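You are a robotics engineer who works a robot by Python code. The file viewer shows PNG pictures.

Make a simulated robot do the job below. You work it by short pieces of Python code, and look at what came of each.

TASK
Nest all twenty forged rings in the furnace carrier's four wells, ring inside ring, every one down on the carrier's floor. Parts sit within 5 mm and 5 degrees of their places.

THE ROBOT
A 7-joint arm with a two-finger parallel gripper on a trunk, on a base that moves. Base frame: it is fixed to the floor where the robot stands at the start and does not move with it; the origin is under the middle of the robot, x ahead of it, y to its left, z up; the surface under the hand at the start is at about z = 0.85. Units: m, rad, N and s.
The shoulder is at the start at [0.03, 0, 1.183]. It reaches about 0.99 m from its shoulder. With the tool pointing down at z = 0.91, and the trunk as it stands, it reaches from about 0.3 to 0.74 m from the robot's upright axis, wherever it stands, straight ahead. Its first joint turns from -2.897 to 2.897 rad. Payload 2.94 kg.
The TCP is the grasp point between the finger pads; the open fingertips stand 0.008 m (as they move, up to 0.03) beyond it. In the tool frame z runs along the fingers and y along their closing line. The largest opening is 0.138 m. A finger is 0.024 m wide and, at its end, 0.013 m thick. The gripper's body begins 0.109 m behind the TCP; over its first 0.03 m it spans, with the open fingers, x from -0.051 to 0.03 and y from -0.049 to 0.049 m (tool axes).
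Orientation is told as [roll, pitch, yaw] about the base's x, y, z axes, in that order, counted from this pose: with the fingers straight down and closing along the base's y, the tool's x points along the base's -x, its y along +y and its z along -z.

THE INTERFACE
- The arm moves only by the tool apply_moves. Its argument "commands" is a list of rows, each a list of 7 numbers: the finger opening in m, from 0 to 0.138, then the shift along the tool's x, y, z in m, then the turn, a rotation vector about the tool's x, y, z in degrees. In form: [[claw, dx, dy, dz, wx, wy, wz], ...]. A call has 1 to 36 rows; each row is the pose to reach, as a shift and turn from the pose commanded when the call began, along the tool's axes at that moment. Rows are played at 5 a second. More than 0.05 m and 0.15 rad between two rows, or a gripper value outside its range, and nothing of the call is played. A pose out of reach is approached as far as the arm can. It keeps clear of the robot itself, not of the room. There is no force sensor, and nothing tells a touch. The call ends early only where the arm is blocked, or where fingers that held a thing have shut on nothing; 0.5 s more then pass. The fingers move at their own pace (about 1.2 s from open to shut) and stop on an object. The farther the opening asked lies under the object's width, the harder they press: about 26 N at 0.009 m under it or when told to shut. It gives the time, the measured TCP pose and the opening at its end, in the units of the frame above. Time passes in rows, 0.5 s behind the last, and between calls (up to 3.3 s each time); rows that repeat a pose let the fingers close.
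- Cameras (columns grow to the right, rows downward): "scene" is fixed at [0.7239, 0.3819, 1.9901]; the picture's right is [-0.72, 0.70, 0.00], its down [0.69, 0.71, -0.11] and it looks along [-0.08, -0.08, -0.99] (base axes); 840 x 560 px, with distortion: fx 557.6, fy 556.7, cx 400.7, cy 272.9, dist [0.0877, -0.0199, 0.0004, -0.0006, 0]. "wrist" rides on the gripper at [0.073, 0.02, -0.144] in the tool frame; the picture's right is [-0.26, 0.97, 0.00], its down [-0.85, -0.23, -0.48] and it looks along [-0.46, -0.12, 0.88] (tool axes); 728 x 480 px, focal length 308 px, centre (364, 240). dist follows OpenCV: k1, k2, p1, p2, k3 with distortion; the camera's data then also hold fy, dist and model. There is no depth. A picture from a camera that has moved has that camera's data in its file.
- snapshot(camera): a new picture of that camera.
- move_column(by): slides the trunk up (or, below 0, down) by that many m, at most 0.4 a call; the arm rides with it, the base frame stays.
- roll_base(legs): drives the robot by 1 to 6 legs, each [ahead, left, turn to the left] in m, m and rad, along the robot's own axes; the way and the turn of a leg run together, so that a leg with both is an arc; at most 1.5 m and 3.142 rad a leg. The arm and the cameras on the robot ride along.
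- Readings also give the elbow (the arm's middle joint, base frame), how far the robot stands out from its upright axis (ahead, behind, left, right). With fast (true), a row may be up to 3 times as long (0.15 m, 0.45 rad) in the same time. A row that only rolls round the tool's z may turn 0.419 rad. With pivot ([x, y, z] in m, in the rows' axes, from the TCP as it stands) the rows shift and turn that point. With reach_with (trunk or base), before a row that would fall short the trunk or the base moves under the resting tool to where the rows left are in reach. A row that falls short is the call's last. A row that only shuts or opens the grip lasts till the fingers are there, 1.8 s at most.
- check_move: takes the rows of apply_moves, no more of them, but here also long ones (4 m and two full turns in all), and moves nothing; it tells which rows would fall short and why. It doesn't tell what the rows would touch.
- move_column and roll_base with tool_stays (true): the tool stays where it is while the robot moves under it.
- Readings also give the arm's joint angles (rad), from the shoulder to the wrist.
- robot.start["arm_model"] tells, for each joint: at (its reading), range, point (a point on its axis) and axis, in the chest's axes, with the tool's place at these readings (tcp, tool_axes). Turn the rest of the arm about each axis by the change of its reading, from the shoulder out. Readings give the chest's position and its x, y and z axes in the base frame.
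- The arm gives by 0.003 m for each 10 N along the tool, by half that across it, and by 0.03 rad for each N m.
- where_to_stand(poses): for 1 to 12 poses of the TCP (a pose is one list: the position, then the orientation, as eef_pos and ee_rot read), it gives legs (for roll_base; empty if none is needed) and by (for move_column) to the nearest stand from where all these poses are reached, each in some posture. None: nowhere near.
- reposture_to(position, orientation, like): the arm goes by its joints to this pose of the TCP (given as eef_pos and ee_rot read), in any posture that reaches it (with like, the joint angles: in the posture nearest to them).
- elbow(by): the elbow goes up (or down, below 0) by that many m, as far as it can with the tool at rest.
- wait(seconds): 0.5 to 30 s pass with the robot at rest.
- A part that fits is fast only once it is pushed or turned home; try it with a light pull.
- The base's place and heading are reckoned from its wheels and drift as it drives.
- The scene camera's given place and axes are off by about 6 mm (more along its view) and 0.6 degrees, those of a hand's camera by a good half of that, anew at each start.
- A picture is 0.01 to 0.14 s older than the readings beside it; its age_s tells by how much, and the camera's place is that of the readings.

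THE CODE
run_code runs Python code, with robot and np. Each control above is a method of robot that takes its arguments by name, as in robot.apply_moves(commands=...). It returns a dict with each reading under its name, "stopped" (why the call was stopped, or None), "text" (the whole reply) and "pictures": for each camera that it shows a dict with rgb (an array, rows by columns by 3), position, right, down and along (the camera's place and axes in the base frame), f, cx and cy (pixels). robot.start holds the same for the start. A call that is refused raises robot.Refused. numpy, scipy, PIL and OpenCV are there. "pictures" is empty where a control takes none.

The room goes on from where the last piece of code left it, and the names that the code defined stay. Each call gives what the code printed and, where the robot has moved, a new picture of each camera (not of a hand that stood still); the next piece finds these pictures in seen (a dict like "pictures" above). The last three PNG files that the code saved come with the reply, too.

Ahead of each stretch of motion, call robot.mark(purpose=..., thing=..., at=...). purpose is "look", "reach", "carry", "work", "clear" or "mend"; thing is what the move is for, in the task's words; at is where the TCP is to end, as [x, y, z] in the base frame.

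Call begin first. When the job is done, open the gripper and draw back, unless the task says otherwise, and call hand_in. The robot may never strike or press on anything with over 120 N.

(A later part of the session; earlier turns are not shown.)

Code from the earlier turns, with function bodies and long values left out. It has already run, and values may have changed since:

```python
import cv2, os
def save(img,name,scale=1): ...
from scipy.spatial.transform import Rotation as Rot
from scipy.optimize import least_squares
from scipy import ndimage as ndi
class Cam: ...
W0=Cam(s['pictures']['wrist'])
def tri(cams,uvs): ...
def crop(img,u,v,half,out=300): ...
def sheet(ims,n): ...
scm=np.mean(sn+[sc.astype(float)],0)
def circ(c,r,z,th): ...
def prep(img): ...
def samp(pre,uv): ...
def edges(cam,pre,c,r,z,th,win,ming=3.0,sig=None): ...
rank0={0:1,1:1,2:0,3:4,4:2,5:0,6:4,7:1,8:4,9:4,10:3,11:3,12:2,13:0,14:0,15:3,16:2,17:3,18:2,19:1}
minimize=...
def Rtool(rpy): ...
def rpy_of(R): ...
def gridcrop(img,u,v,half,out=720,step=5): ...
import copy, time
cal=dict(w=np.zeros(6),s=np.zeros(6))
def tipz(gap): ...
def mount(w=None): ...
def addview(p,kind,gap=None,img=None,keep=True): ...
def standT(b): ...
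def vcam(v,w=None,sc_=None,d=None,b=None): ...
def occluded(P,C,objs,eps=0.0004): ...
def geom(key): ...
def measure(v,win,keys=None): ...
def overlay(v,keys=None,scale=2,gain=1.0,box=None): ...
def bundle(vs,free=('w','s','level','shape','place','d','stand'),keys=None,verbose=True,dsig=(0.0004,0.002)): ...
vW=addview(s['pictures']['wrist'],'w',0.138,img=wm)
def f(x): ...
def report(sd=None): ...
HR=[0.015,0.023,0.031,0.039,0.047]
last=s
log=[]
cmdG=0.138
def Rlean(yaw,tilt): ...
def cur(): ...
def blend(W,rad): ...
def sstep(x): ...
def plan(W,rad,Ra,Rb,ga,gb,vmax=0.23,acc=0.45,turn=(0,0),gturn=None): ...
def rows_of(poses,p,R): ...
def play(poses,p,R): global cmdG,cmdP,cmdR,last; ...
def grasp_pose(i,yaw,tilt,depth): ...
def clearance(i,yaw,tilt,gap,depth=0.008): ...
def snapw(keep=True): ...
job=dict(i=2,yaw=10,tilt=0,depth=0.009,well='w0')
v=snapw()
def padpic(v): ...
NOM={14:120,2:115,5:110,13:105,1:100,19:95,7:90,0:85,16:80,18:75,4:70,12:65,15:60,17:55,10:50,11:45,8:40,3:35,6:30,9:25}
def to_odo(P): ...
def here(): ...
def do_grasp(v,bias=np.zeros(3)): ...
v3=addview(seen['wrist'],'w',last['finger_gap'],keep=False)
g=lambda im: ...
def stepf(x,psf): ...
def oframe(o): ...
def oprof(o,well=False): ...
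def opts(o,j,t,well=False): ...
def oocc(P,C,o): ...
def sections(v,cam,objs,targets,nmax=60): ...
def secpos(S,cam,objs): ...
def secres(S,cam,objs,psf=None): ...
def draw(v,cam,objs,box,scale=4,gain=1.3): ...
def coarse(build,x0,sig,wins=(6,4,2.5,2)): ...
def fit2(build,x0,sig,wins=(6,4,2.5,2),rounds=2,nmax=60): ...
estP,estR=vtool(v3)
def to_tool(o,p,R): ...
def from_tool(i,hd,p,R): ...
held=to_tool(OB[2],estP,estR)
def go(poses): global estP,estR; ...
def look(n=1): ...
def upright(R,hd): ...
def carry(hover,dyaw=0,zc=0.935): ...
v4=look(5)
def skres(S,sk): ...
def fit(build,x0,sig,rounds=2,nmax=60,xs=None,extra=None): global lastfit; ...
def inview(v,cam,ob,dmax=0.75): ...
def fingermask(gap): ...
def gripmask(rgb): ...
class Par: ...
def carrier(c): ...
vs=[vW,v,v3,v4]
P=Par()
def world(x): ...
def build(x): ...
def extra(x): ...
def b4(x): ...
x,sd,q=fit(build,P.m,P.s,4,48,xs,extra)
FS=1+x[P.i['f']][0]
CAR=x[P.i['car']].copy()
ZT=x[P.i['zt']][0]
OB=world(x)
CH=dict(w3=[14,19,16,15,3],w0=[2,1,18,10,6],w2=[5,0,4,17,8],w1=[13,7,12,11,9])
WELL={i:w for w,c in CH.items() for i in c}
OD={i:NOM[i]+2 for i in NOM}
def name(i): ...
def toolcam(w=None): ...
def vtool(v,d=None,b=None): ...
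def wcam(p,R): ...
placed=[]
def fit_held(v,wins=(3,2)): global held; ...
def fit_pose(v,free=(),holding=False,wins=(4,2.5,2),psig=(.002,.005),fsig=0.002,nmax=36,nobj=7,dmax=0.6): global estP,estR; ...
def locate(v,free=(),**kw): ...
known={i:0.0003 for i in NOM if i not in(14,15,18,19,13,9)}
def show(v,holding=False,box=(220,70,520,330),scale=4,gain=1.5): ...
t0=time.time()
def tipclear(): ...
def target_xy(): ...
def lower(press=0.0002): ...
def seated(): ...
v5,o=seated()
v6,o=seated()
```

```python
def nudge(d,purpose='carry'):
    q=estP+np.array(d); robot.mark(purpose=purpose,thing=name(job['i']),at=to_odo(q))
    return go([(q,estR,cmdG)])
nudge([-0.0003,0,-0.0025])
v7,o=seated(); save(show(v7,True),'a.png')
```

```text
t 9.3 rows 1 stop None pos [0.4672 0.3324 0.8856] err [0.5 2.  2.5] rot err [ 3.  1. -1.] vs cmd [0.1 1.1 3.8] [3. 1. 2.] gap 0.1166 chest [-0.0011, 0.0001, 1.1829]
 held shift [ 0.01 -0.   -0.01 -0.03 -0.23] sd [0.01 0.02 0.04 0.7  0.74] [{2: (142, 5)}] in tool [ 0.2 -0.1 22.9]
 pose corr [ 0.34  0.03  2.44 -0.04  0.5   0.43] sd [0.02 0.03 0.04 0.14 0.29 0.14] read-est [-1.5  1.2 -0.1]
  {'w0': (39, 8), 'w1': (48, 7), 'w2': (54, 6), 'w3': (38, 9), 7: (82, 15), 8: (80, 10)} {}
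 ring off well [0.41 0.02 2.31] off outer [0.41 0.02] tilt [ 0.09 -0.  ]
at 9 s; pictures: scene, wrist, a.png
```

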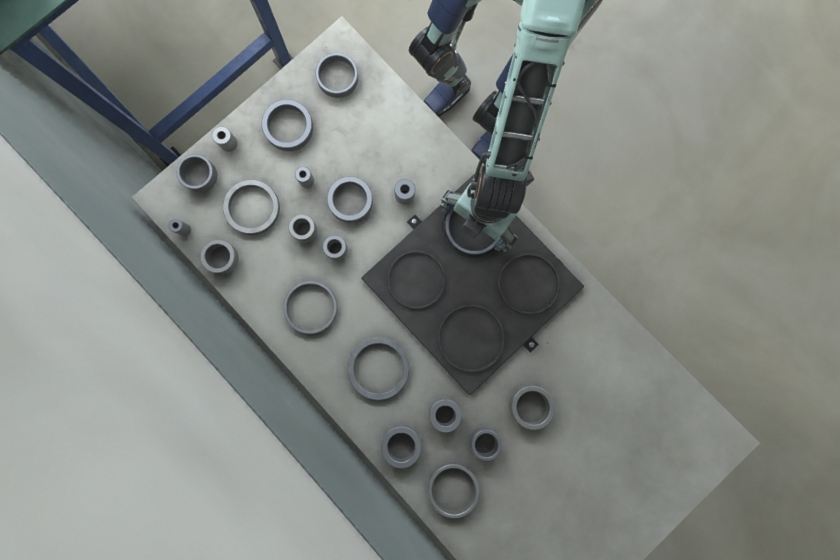

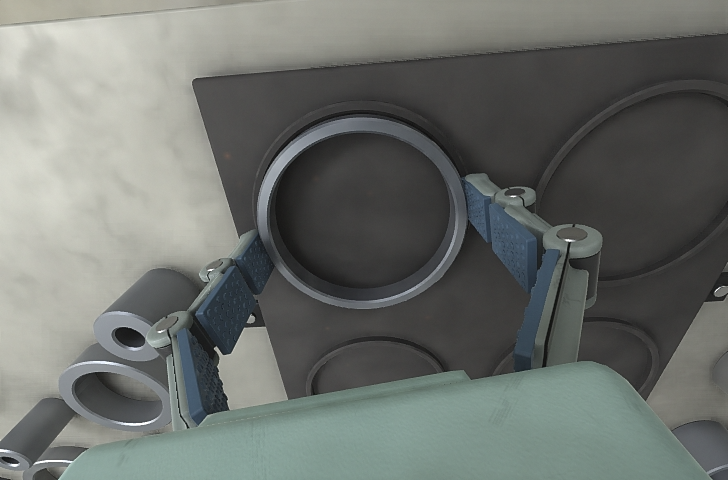

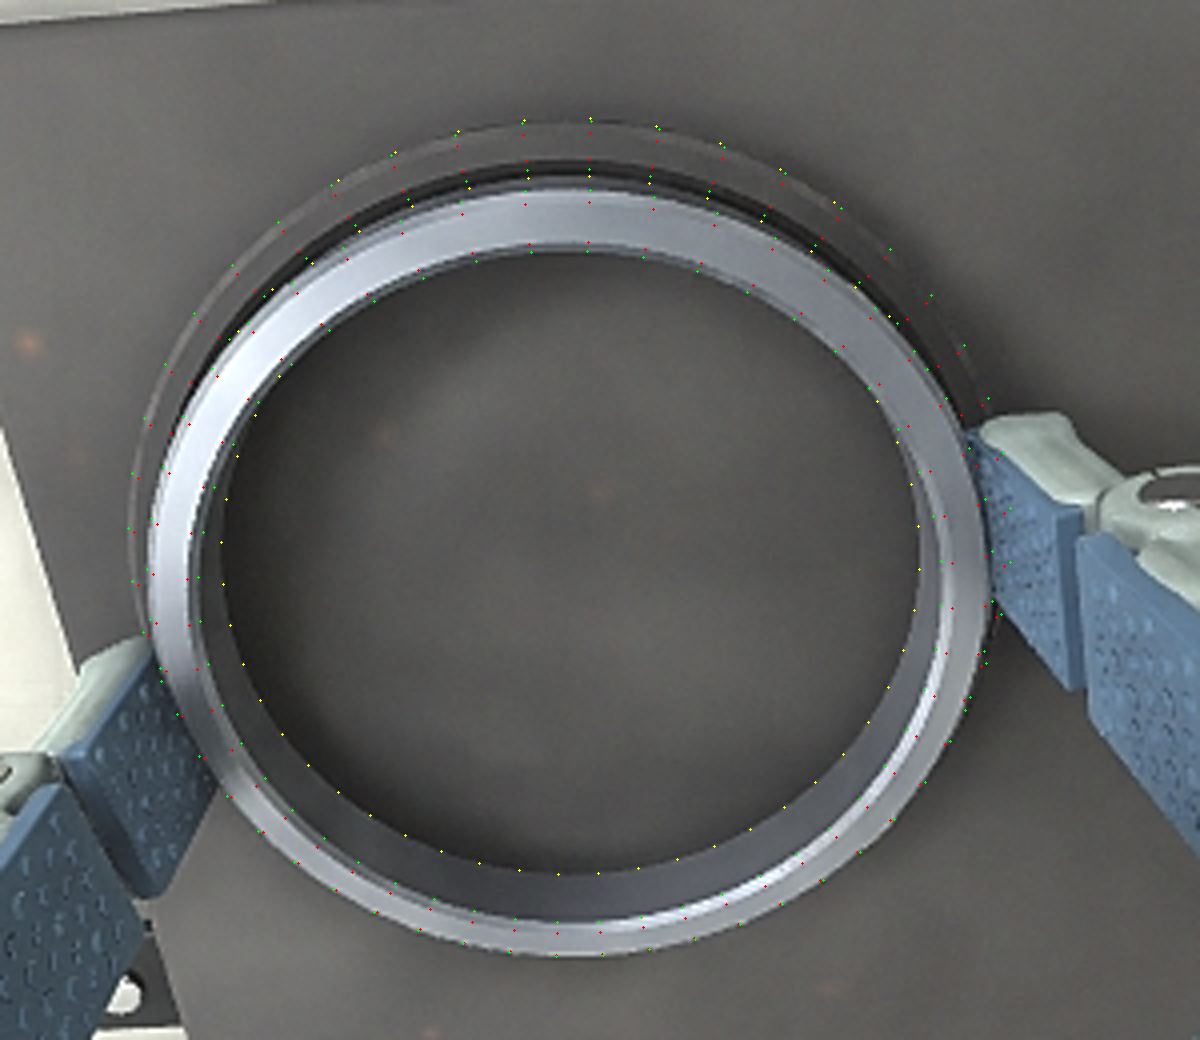

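```python
def spot(v,uv,r=5):
    u,w=int(round(uv[0])),int(round(uv[1])); G=np.mgrid[w-r:w+r+1,u-r:u+r+1]
    im=samp(v['pre'],np.stack([G[1],G[0]],-1).astype(float)); a=im[...,0]-im[...,2]*np.median(im[...,0])/np.median(im[...,2]); a=ndi.gaussian_filter(a,0.7); a=np.clip(a-0.4*a.max(),0,None)
    return np.array([(a*G[1]).sum(),(a*G[0]).sum()])/a.sum()
for L in[[(vW,(531.5,34.7)),(v,(668,108)),(v4,(258,136)),(v7,(227.5,155.5))],[(vW,(569,39)),(v4,(327,155)),(v7,(316.5,179))],[(vW,(588,169.5)),(v,(678.5,346)),(v4,(389,337.5))]]:
    print(tri([wcam(*vtool(a)) for a,_ in L],[spot(a,u) for a,u in L]))
print(CAR,ZT)
I=np.clip((v7['cam'].rgb.astype(float)-20)*3,0,255).astype(np.uint8); I4=np.clip((v4['cam'].rgb.astype(float)-20)*3,0,255).astype(np.uint8)
save(sheet([crop(a,u,w,45,600)[0] for a in(I,I4) for u,w in[(250,255),(480,205)]],2),'a.png')
save(crop(seen['scene']['rgb'],485,215,55,1100)[0],'b.png')
save(crop(np.clip(scm*1.5,0,255).astype(np.uint8),383,70,30,900)[0],'c.png')
```

```text
(array([0.42381819, 0.25965552, 0.86020083]), [array([0., 0.]), array([-0. ,  0.1]), array([-0.1, -0.1]), array([0.1, 0. ])])
(array([0.44095887, 0.30599589, 0.86010035]), [array([0. , 0.1]), array([-0. , -0.2]), array([-0.1, -0.1])])
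(array([0.62531804, 0.34138615, 0.86032405]), [array([-0.2, -0.1]), array([0.1, 0.1]), array([0.2, 0.1])])
[ 0.54786571  0.40897146 -0.01640219  0.15997005  0.86037299  0.00451512
 -0.00090357  0.00579434  0.00122263] 0.8479058352927213
at 9 s; pictures: a.png, b.png, c.png
```

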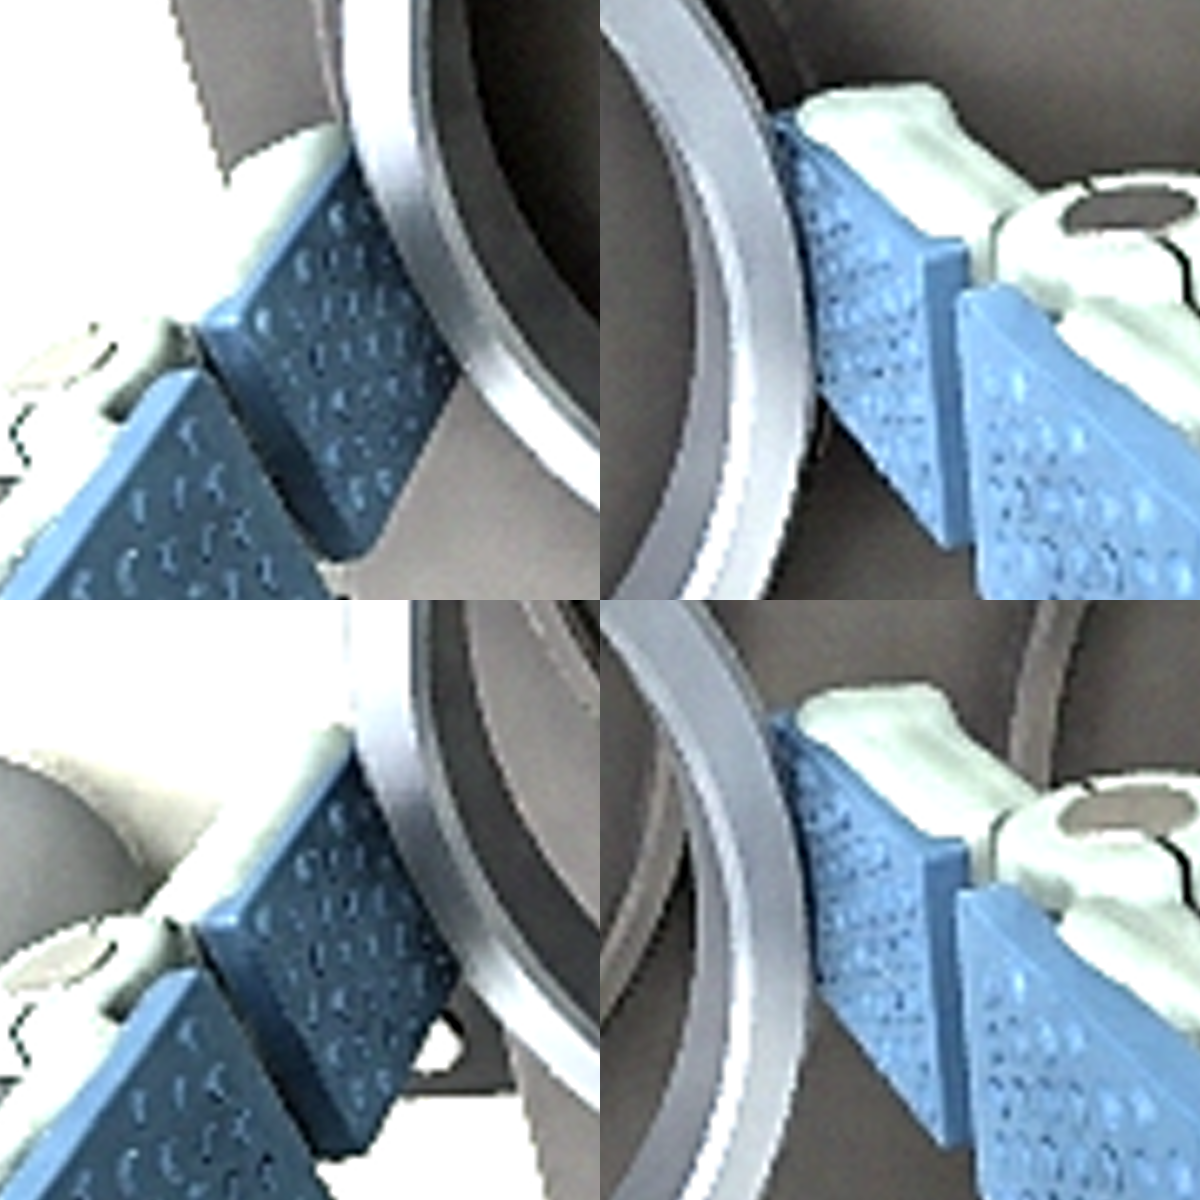

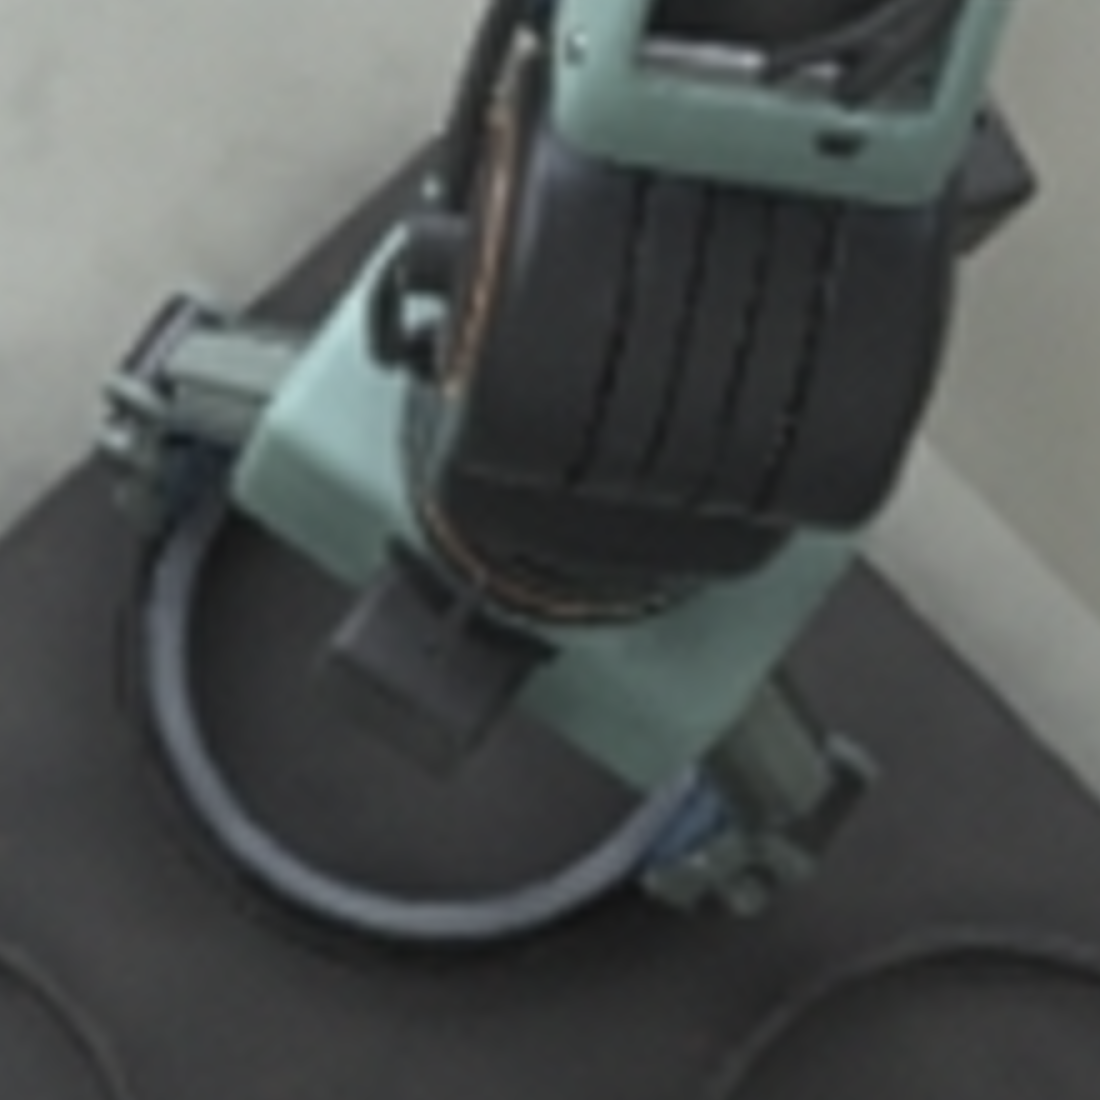

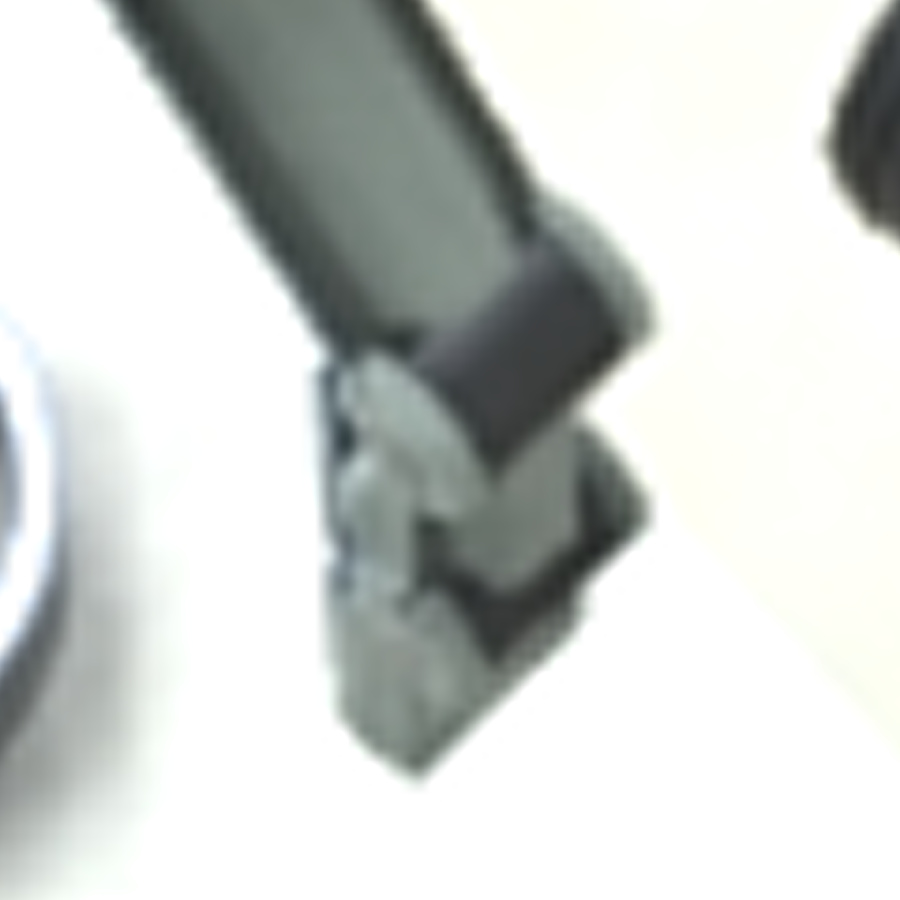

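```python
act=estP.copy(); estP=v5['pt']+[-0.0003,0,-0.0025+0.0008]; estR=v5['Rt'].copy()
robot.mark(purpose='clear',thing=name(2),at=to_odo(act))
go([(act,estR,0.125)])
def check_placed(v,i,show_=True):
    w=OB[WELL[i]]; cam=wcam(*vtool(v)); near={k:o for k,o in OB.items() if k!=i and np.linalg.norm(o[:2]-w[:2])<0.03}
    def ob(x):
        o=OB[i].copy(); o[:5]+=x; return o
    x,sd,q=fit2(lambda x:[(v,cam,{**near,i:ob(x)},[i])],np.zeros(5),[.002]*3+[.03]*2,(4,3,2),2,48); o=ob(x)
    print(' placed',i,'off well',((o[:3]-w[:3])*1000).round(2),'tilt',np.degrees(o[3:5]).round(2),'sd',(sd*1000).round(2),q)
    return o
v8=look()
held=(held[0]+[0,0,0.0015],held[1]); fit_held(v8,(4,3,2)); locate(v8,holding=True); OB[2]=from_tool(2,held,estP,estR)
o=check_placed(v8,2); save(show(v8),'a.png'); save(padpic(v8),'b.png')
```

```text
t 10.1 rows 1 stop None pos [0.4675 0.3326 0.8855] err [ 0.5  2.1 -0. ] rot err [ 3.  1. -1.] vs cmd [-0.4  1.3 -0.5] [3. 1. 2.] gap 0.1242 chest [0.0015, -0.0014, 1.1836]
 held shift [-0.3  -0.12 -0.84 -3.2   0.44] sd [0.01 0.02 0.04 0.82 0.8 ] [{2: (151, 6)}] in tool [ 0.6 -0.2 25.2]
 pose corr [ 0.34  0.21 -0.15  0.64  0.89  0.56] sd [0.02 0.03 0.04 0.13 0.29 0.14] read-est [-1.5  1.1 -0. ]
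  {'w0': (44, 5), 'w1': (48, 7), 'w2': (51, 7), 'w3': (37, 7), 7: (79, 19), 8: (72, 13), 6: (42, 31)} {}
 placed 2 off well [ 0.44  0.06 -0.19] tilt [-0.1   0.04] sd [0.02 0.01 0.04 0.8  0.78] [{2: (150, 6)}]
at 10 s; pictures: scene, wrist, a.png, b.png
```

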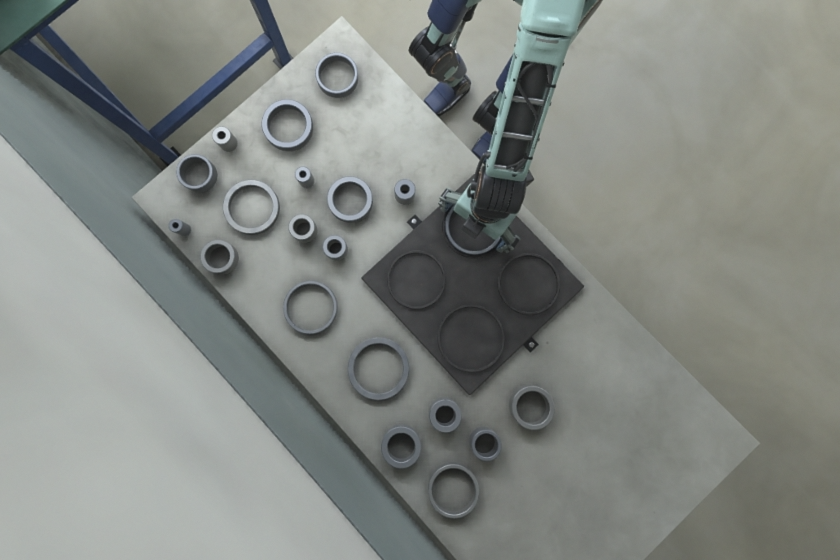

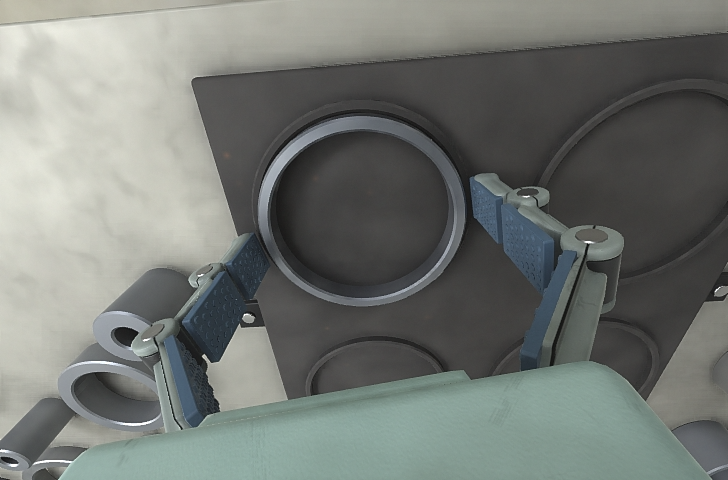

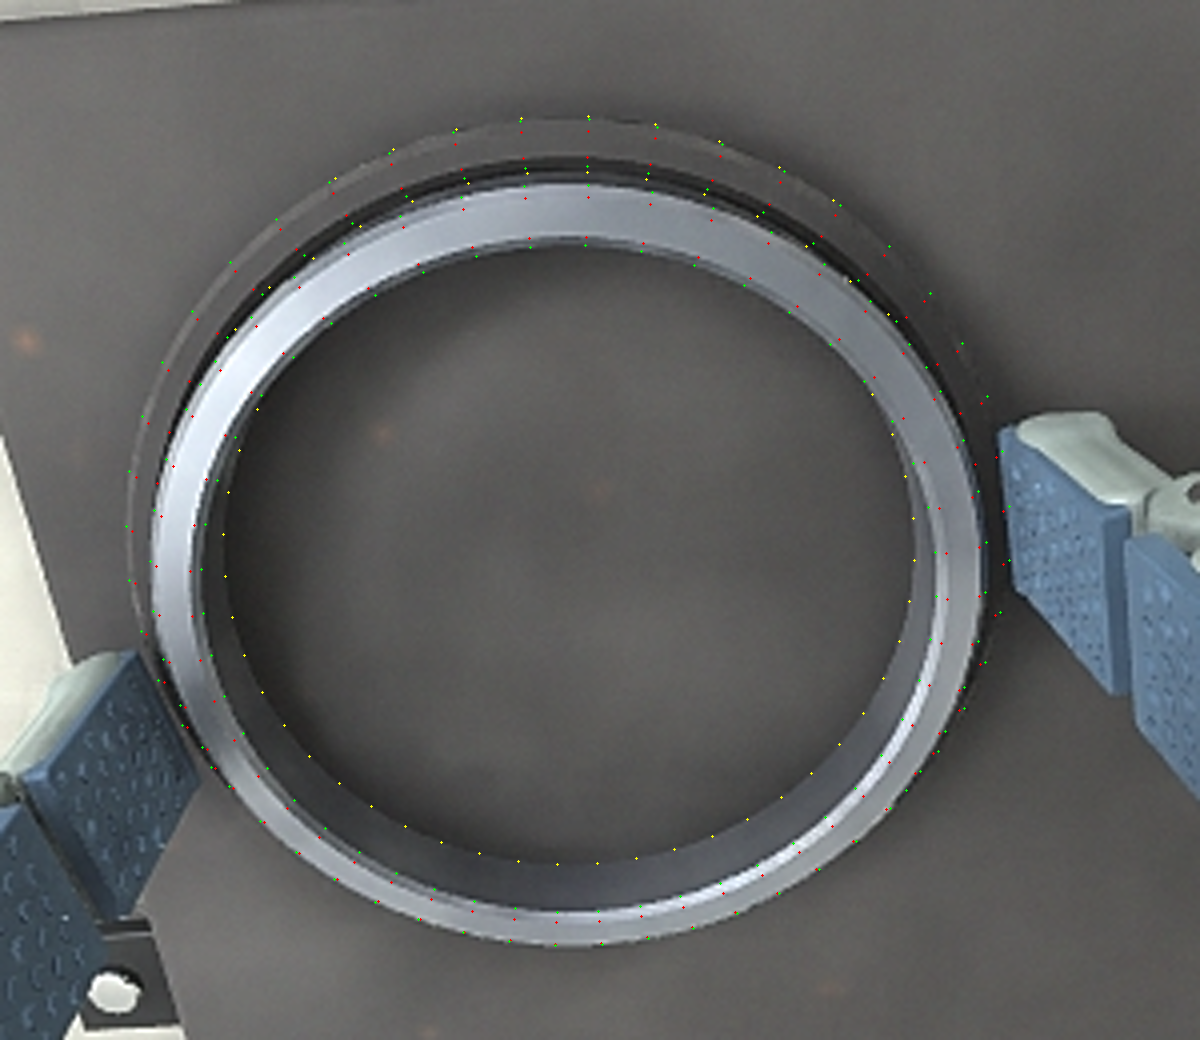

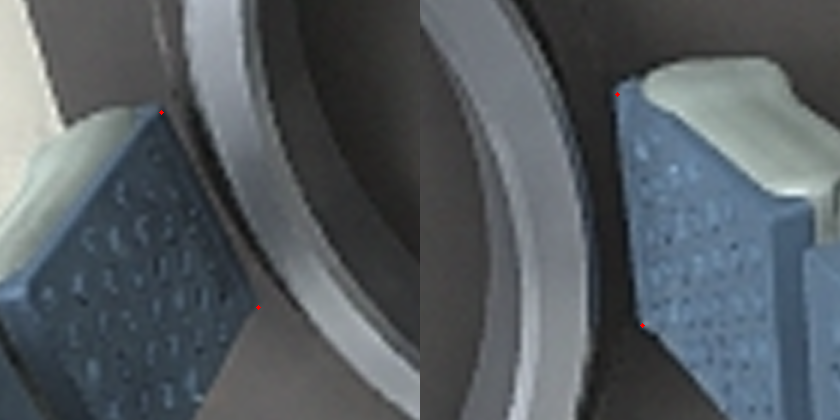

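```python
ZF=0.8602; CAR[4]=ZF; CAR[7]=0.006; OB.update(carrier(CAR))
def set_placed(i,o):
    o=o.copy(); top=o[:3]+oframe(o)[:,2]*o[7]; C=wcam(estP,estR).pos
    top=C+(top-C)*(ZF+o[7]-C[2])/(top[2]-C[2]); o[:2]=top[:2]; o[2]=ZF; o[3:5]=0; OB[i]=o; known[i]=0.0002
    if i not in placed: placed.append(i)
set_placed(2,o)
TX,TZ=-0.0014,0.0038
def tip(gap,a=0): return np.array([TX+a*0.012,0,tipz(gap)+TZ])
def grasp_pose(i,yaw,tilt,depth):
    o=OB[i]; R=Rlean(yaw,tilt); fw=np.array([np.cos(np.radians(yaw)),np.sin(np.radians(yaw)),0])
    off=np.interp(tilt,[0,3,12,30],[0.012,0.012,0.0075,0.006])
    return np.r_[o[:2],o[2]+o[7]-depth]-fw*off-R@tip(2*o[5]-0.0004,1),R
def tipclear():
    i=job['i']; R=upright(estR,held); g=OD[i]/1000-0.0004
    return min((R@(tip(g,a)-held[0]))[2] for a in(-1,1))-([0.006]+HR)[rank0[i]]
def fingerpts(gap):
    P=[]; t0=tip(gap)
    for z in np.linspace(0,0.075,16):
        t,hw=(0.014+z*0.2,0.012) if z<0.02 else (0.025,0.016)
        P+=[t0+[x,sg*(gap/2+y),-z] for sg in(-1,1) for x in np.linspace(-hw,hw,5) for y in np.linspace(0,t,4)]
    return np.array(P)
def dist_to(P,skip):
    return min((float(np.hypot(np.maximum(np.linalg.norm(P[:,:2]-o[:2],axis=1)-o[5],0),np.maximum(P[:,2]-o[2]-o[7],0)).min()),str(k)) for k,o in OB.items() if k not in skip)
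def clearance(i,yaw,tilt,gap=None,depth=0.009):
    p,R=grasp_pose(i,yaw,tilt,depth); d=dist_to(p+fingerpts(gap or OD[i]/1000+0.012)@R.T,[i]); return round(d[0]*1000),d[1]
def reach(i,yaw,tilt=0,depth=None,hover=0.035,dry=False):
    global job
    job=dict(i=i,yaw=yaw,tilt=tilt,depth=depth or (0.009 if rank0[i]==0 else 0.0083),well=WELL[i])
    pg,Rg=grasp_pose(i,yaw,tilt,job['depth']); ph=pg+[0,0,hover]; g=min(OD[i]/1000+0.012,0.138)
    z=max(0.935+0.034,estP[2]+0.01,ph[2]+0.02)
    poses=plan([estP,np.r_[estP[:2],z],np.r_[ph[:2],z],ph],[(0.035,0.05),(0.07,0.05)],estR,Rg,cmdG,g,turn=(0.015,0.03))
    print(' clearance at grasp',clearance(i,yaw,tilt),'on the way',min(dist_to(p+fingerpts(q)@R.T,[]) for p,R,q in poses))
    ck=robot.check_move(commands=rows_of(poses+[(pg,Rg,g)],estP,estR))['text']; assert 'every row' in ck,ck
    if dry: return
    robot.mark(purpose='reach',thing=name(i),at=to_odo(pg)); r=go(poses); assert not r['stopped']
    v=look(); locate(v,[i],wins=(6,4,2.5,2),fsig=0.001); return v
def grasp():
    global held
    i=job['i']; pg,Rg=grasp_pose(i,job['yaw'],job['tilt'],job['depth'])
    poses=plan([estP,np.r_[pg[:2],estP[2]-0.4*(estP[2]-pg[2])],pg],[(0.02,0.01)],estR,Rg,cmdG,cmdG,acc=0.3)+[(pg,Rg,OD[i]/1000-0.013)]
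    robot.mark(purpose='reach',thing=name(i),at=to_odo(pg)); r=go(poses); assert not r['stopped']
    v=look(); held=to_tool(OB[i],estP,estR); fit_held(v); locate(v,holding=True,wins=(3,2),psig=(.001,.003))
    o=from_tool(i,held,estP,estR); print(' gripped: ring moved',((o[:3]-OB[i][:3])*1000).round(2),'tilt',np.degrees(o[3:5]).round(2),'tip clear %.2f'%(tipclear()*1000),'gap-OD %.1f'%(last['finger_gap']*1000-OD[i]))
    return v
def padpic(v):
    c=toolcam(); g=v['gap']; ims=[]
    for sg in(-1,1):
        U=c.proj(np.array([tip(g,a*0.99)+[0,sg*(g/2+0.0016)-0.0004,0] for a in(1,-1)])); m=U.mean(0)
        im,M=crop(np.clip(v['cam'].rgb*1.4,0,255).astype(np.uint8),m[0],m[1],35,420)
        for u in U: cv2.circle(im,tuple((M@np.r_[u,1]).round().astype(int).tolist()),2,(255,0,0),-1)
        ims.append(im)
    return np.hstack(ims)
print([(y,clearance(1,y,0)) for y in(-15,0,10,20,30)])
va=reach(1,10); save(show(va),'a.png'); save(np.vstack([padpic(vW),padpic(va)]),'b.png')
```

```text
[(-15, (19, '6')), (0, (27, '6')), (10, (39, '6')), (20, (52, '6')), (30, (40, '3'))]
 clearance at grasp (39, '6') on the way (0.004689680006225193, '2')
t 13.6 rows 15 stop None pos [ 0.595  -0.0862  0.9207] err [ 0.7  1.7 -0.5] rot err [ 2. -4. -6.] vs cmd [ 1.6  1.4 -1.6] [ 3. -3. -2.] gap 0.1136 chest [0.0014, -0.0014, 1.1839]
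 pose corr [-0.81  0.25 -0.4  -1.86 -4.75 -5.53] sd [0.16 0.13 0.06 0.29 0.53 0.68] read-est [0.5 1.5 2.7]
  {5: (36, 25), 1: (105, 11), 7: (91, 15), 4: (33, 20), 10: (77, 8), 11: (62, 10), 3: (89, 13)} {3: (-0.1, 0.13), 4: (0.02, 0.11), 11: (0.14, -0.09)}
at 14 s; pictures: scene, wrist, a.png, b.png
```

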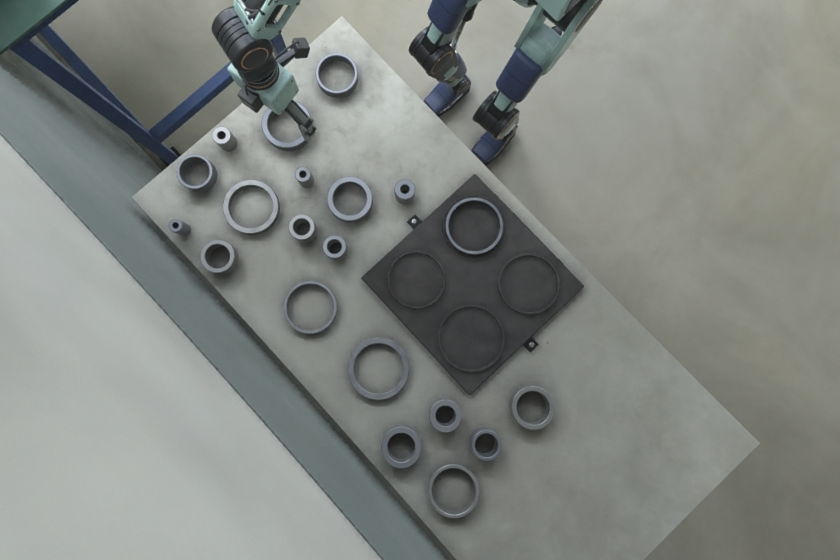

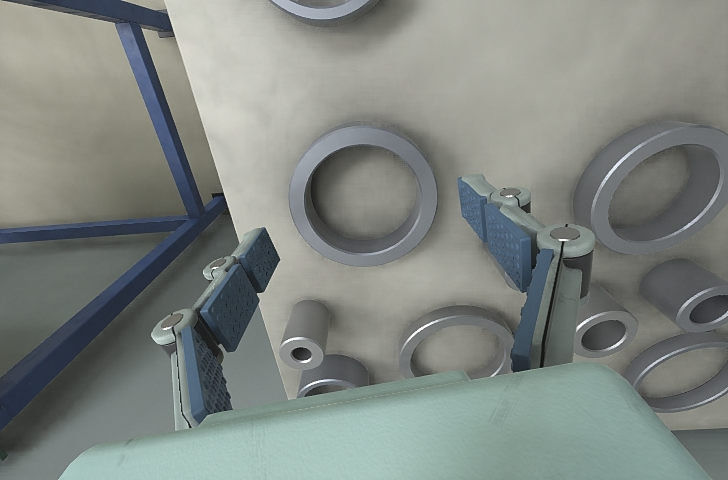

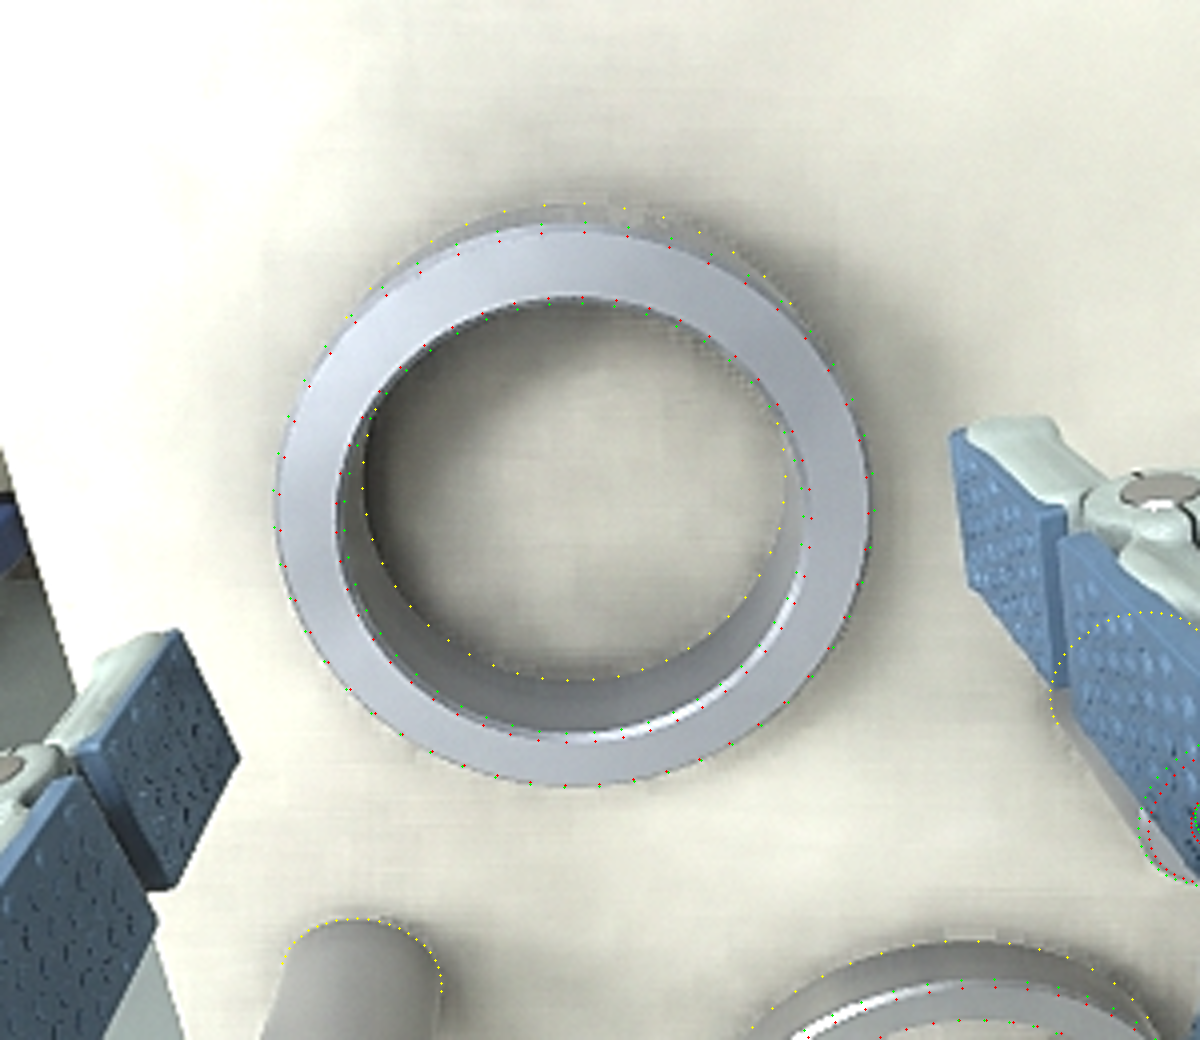

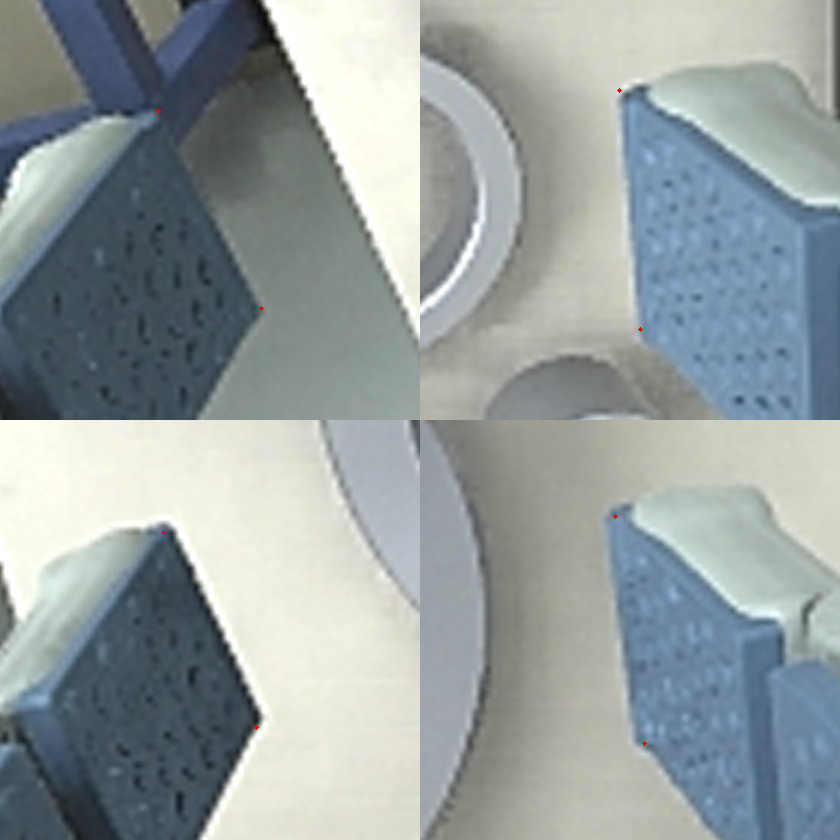

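```python
def disc(v,uv,xd=0.0135,r0=0.0045):
    c=toolcam(); d=c.ray(np.array(uv,float)); P0=c.pos+d*(xd-c.pos[0])/d[0]; t=np.linspace(0,2*np.pi,60,endpoint=False)
    def pts(p,dr=0): return c.proj(np.stack([np.full_like(t,xd),p[0]+(p[2]+dr)*np.cos(t),p[1]+(p[2]+dr)*np.sin(t)],1))
    def sc(p):
        a=samp(v['pre'],pts(p,0.0003))-samp(v['pre'],pts(p,-0.0003)); l=a.mean(1)
        return -np.sqrt(np.sqrt(l**2+6*((a-l[:,None])**2).sum(1))).mean()
    best=min(((sc(p),tuple(p)) for p in[np.array([P0[1]+a,P0[2]+b,r]) for a in np.linspace(-.001,.001,7) for b in np.linspace(-.0015,.0015,9) for r in np.linspace(r0-.0006,r0+.0006,5)]))
    p0=np.array(best[1]); o=minimize(sc,p0,method='Nelder-Mead',options=dict(initial_simplex=p0+np.vstack([np.zeros(3),np.eye(3)*2e-4]),xatol=1e-5))
    return o.x,pts(o.x)
DL=[(vW,(120.5,351),(630,241)),(v,(139,338.5),(606,237)),(v8,(153,331),(591,235.5)),(v4,(167,324),(571.5,233)),(va,(171.5,320),(565,233.5))]
ims=[];KN=[]
for vv,a,b in DL:
    (pa,ua),(pb,ub)=disc(vv,a,r0=0.005),disc(vv,b,r0=0.005); KN.append((vv['gap'],pa,pb))
    print(vv['gap'],(pa*1000).round(2),(pb*1000).round(2),'sep-gap %.2f'%((pb[0]-pa[0]-vv['gap'])*1000))
    for U in(ua,ub):
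        m=U.mean(0); im,M=crop(vv['cam'].rgb,m[0],m[1],30,260)
        for u in U[::3]: cv2.circle(im,tuple((M@np.r_[u,1]).round().astype(int).tolist()),1,(255,0,0),-1)
        ims.append(im)
save(sheet(ims[::2]+ims[1::2],5),'a.png')
```

```text
0.138 [-82.79 -68.63   4.21] [ 82.8  -69.13   4.27] sep-gap 27.59
0.1301 [-78.99 -64.71   4.23] [ 78.96 -65.2    4.27] sep-gap 27.84
0.1242 [-76.26 -62.3    4.25] [ 76.24 -62.8    4.24] sep-gap 28.30
0.1166 [-72.22 -59.3    4.22] [ 72.2  -59.73   4.24] sep-gap 27.83
0.1136 [-70.74 -58.25   4.24] [ 70.76 -58.68   4.24] sep-gap 27.90
at 14 s; pictures: a.png
```

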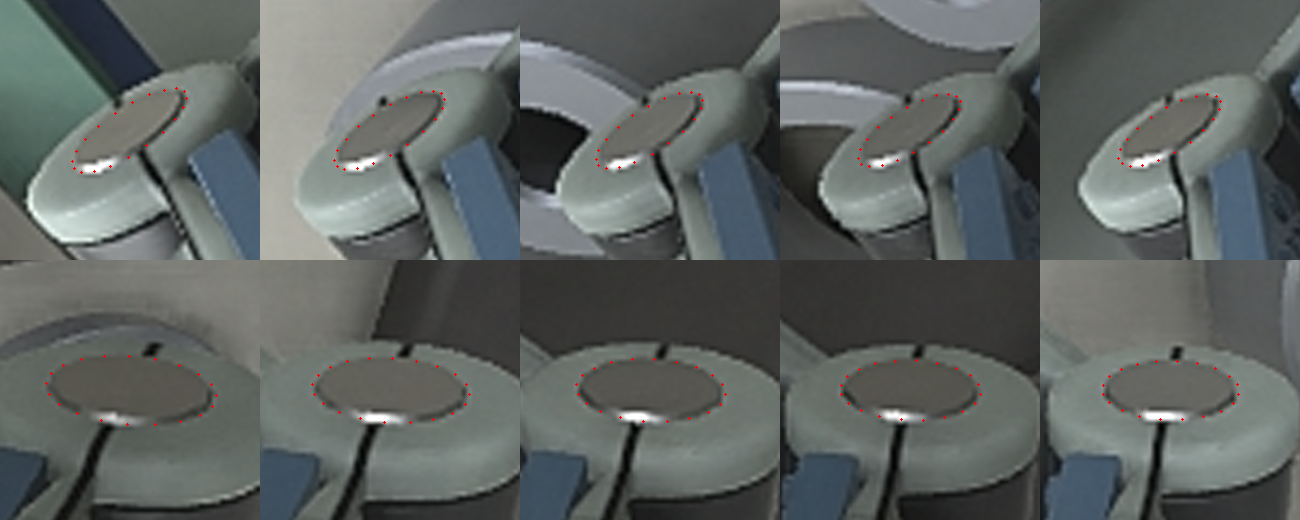

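```python
yz=np.array([[(b[0]-a[0])/2,(a[1]+b[1])/2] for g_,a,b in KN])
o=least_squares(lambda p:np.r_[np.hypot(yz[:,0]-p[0],yz[:,1]-p[1])-p[2],(p[1]+p[2]-yz[0,1]-0.022)*0.05]*1e4,[0.0337,-0.113,0.066]); LK=o.x; print(LK,o.fun)
def tipz(gap): return 0.008+LK[1]+np.sqrt(LK[2]**2-(gap/2+0.0139-LK[0])**2)-yz[0,1]
TZ=0.0194-tipz(0.1166); TX=-0.0006; print(TZ,[round(tipz(g),4) for g in(0.138,0.1,0.08,0.06,0.04,0.027,0)])
def padpic(v):
    c=toolcam(); g=v['gap']; ims=[]
    for sg in(-1,1):
        U=c.proj(np.array([tip(g,a*0.98)+[0,sg*(g/2+0.0008)-0.0002,0] for a in(1,-1)])); m=U.mean(0)
        im,M=crop(np.clip(v['cam'].rgb*1.4,0,255).astype(np.uint8),m[0],m[1],35,420)
        for u in U: cv2.circle(im,tuple((M@np.r_[u,1]).round().astype(int).tolist()),2,(255,0,0),-1)
        ims.append(im)
    return np.hstack(ims)
save(np.vstack([padpic(vW),padpic(va)]),'b.png')
def carry(dyaw=0,hover=None,zc=0.93):
    i=job['i']; w=OB[job['well']]; hover=hover or ([0.006]+HR)[rank0[i]]+[0.045,0.035,0.03,0.025,0.025][rank0[i]]
    Rp=upright(Rot.from_rotvec([0,0,np.radians(dyaw)]).as_matrix()@estR,held); pp=np.r_[target_xy(),w[2]]-Rp@held[0]; ph=pp+[0,0,hover]
    z=max(zc+pp[2]-w[2],ph[2]+0.015)
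    poses=plan([estP,np.r_[estP[:2],z],np.r_[ph[:2],z],ph],[(0.03,0.06),(0.06,0.03)],estR,Rp,cmdG,cmdG,vmax=0.22,acc=0.35,turn=(0.06,0.01))
    T=np.linspace(0,6.28,40)
    d=min(dist_to(opts(from_tool(i,held,p,R),2,T),[i]) for p,R,g in poses); print(' clearance on the way',d); assert d[0]>0.01
    ck=robot.check_move(commands=rows_of(poses+[(pp,Rp,cmdG)],estP,estR))['text']; assert 'every row' in ck,ck
    robot.mark(purpose='carry',thing=name(i),at=to_odo(pp)); r=go(poses); assert not r['stopped']
    v=look(2); fit_held(v); locate(v,holding=True,wins=(5,3,2)); return v
vb=grasp()
vc=carry(); save(show(vc,True),'a.png'); print(tipclear())
```

```text
[ 0.03396483 -0.11334069  0.06606119] [-0.1900741   0.1944563   0.27498947 -0.2971373   0.00767067 -0.20189929]
0.0019933574244697105 [np.float64(0.0079), np.float64(0.0224), np.float64(0.0265), np.float64(0.0288), np.float64(0.0296), np.float64(0.0293), np.float64(0.0265)]
t 15.2 rows 5 stop None pos [ 0.5956 -0.0866  0.8868] err [0.5 1.1 0.1] rot err [10.  4.  3.] vs cmd [ 0.7  1.1 -1.4] [10.  0.  1.] gap 0.102 chest [0.0013, -0.0013, 1.1839]
 held shift [-0.04 -0.09 -0.45 -7.68 -1.9 ] sd [0.02 0.02 0.06 1.29 1.34] [{1: (143, 11)}] in tool [-0.6 -0.3 39.2]
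 pose corr [ 0.06 -0.39  0.55  4.93  2.67  2.9 ] sd [0.29 0.19 0.26 1.   0.74 1.3 ] read-est [-0.1  0.8  0.6]
  {13: (32, 14), 7: (62, 17), 10: (63, 20), 6: (55, 28)} {13: (0.11, -0.24)}
 gripped: ring moved [-0.04 -0.46  0.1 ] tilt [-0.16  0.04] tip clear 0.19 gap-OD 0.0
 clearance on the way (0.03614999999999969, '2')
t 18.9 rows 16 stop None pos [0.4666 0.3322 0.9477] err [ 0.1  2.  -1.7] rot err [1. 2. 1.] vs cmd [ 0.1  1.2 -1.1] [5. 1. 1.] gap 0.102 chest [0.0018, -0.0011, 1.1839]
 held shift [-0.   -0.03 -0.04  1.78 -0.  ] sd [0.01 0.02 0.04 1.04 0.87] [{1: (143, 6)}] in tool [-0.6 -0.3 39.2]
 pose corr [-0.03  1.77 -1.86 -3.67  1.21  0.9 ] sd [0.03 0.04 0.04 0.18 0.23 0.15] read-est [-0.3  1.5  1.3]
  {'w0': (50, 5), 'w1': (103, 7), 'w2': (81, 6), 'w3': (42, 5), 2: (73, 4), 7: (67, 14), 8: (58, 11)} {8: (-0.05, 0.11)}
0.0002320655203890496
at 19 s; pictures: scene, wrist, b.png, a.png
```

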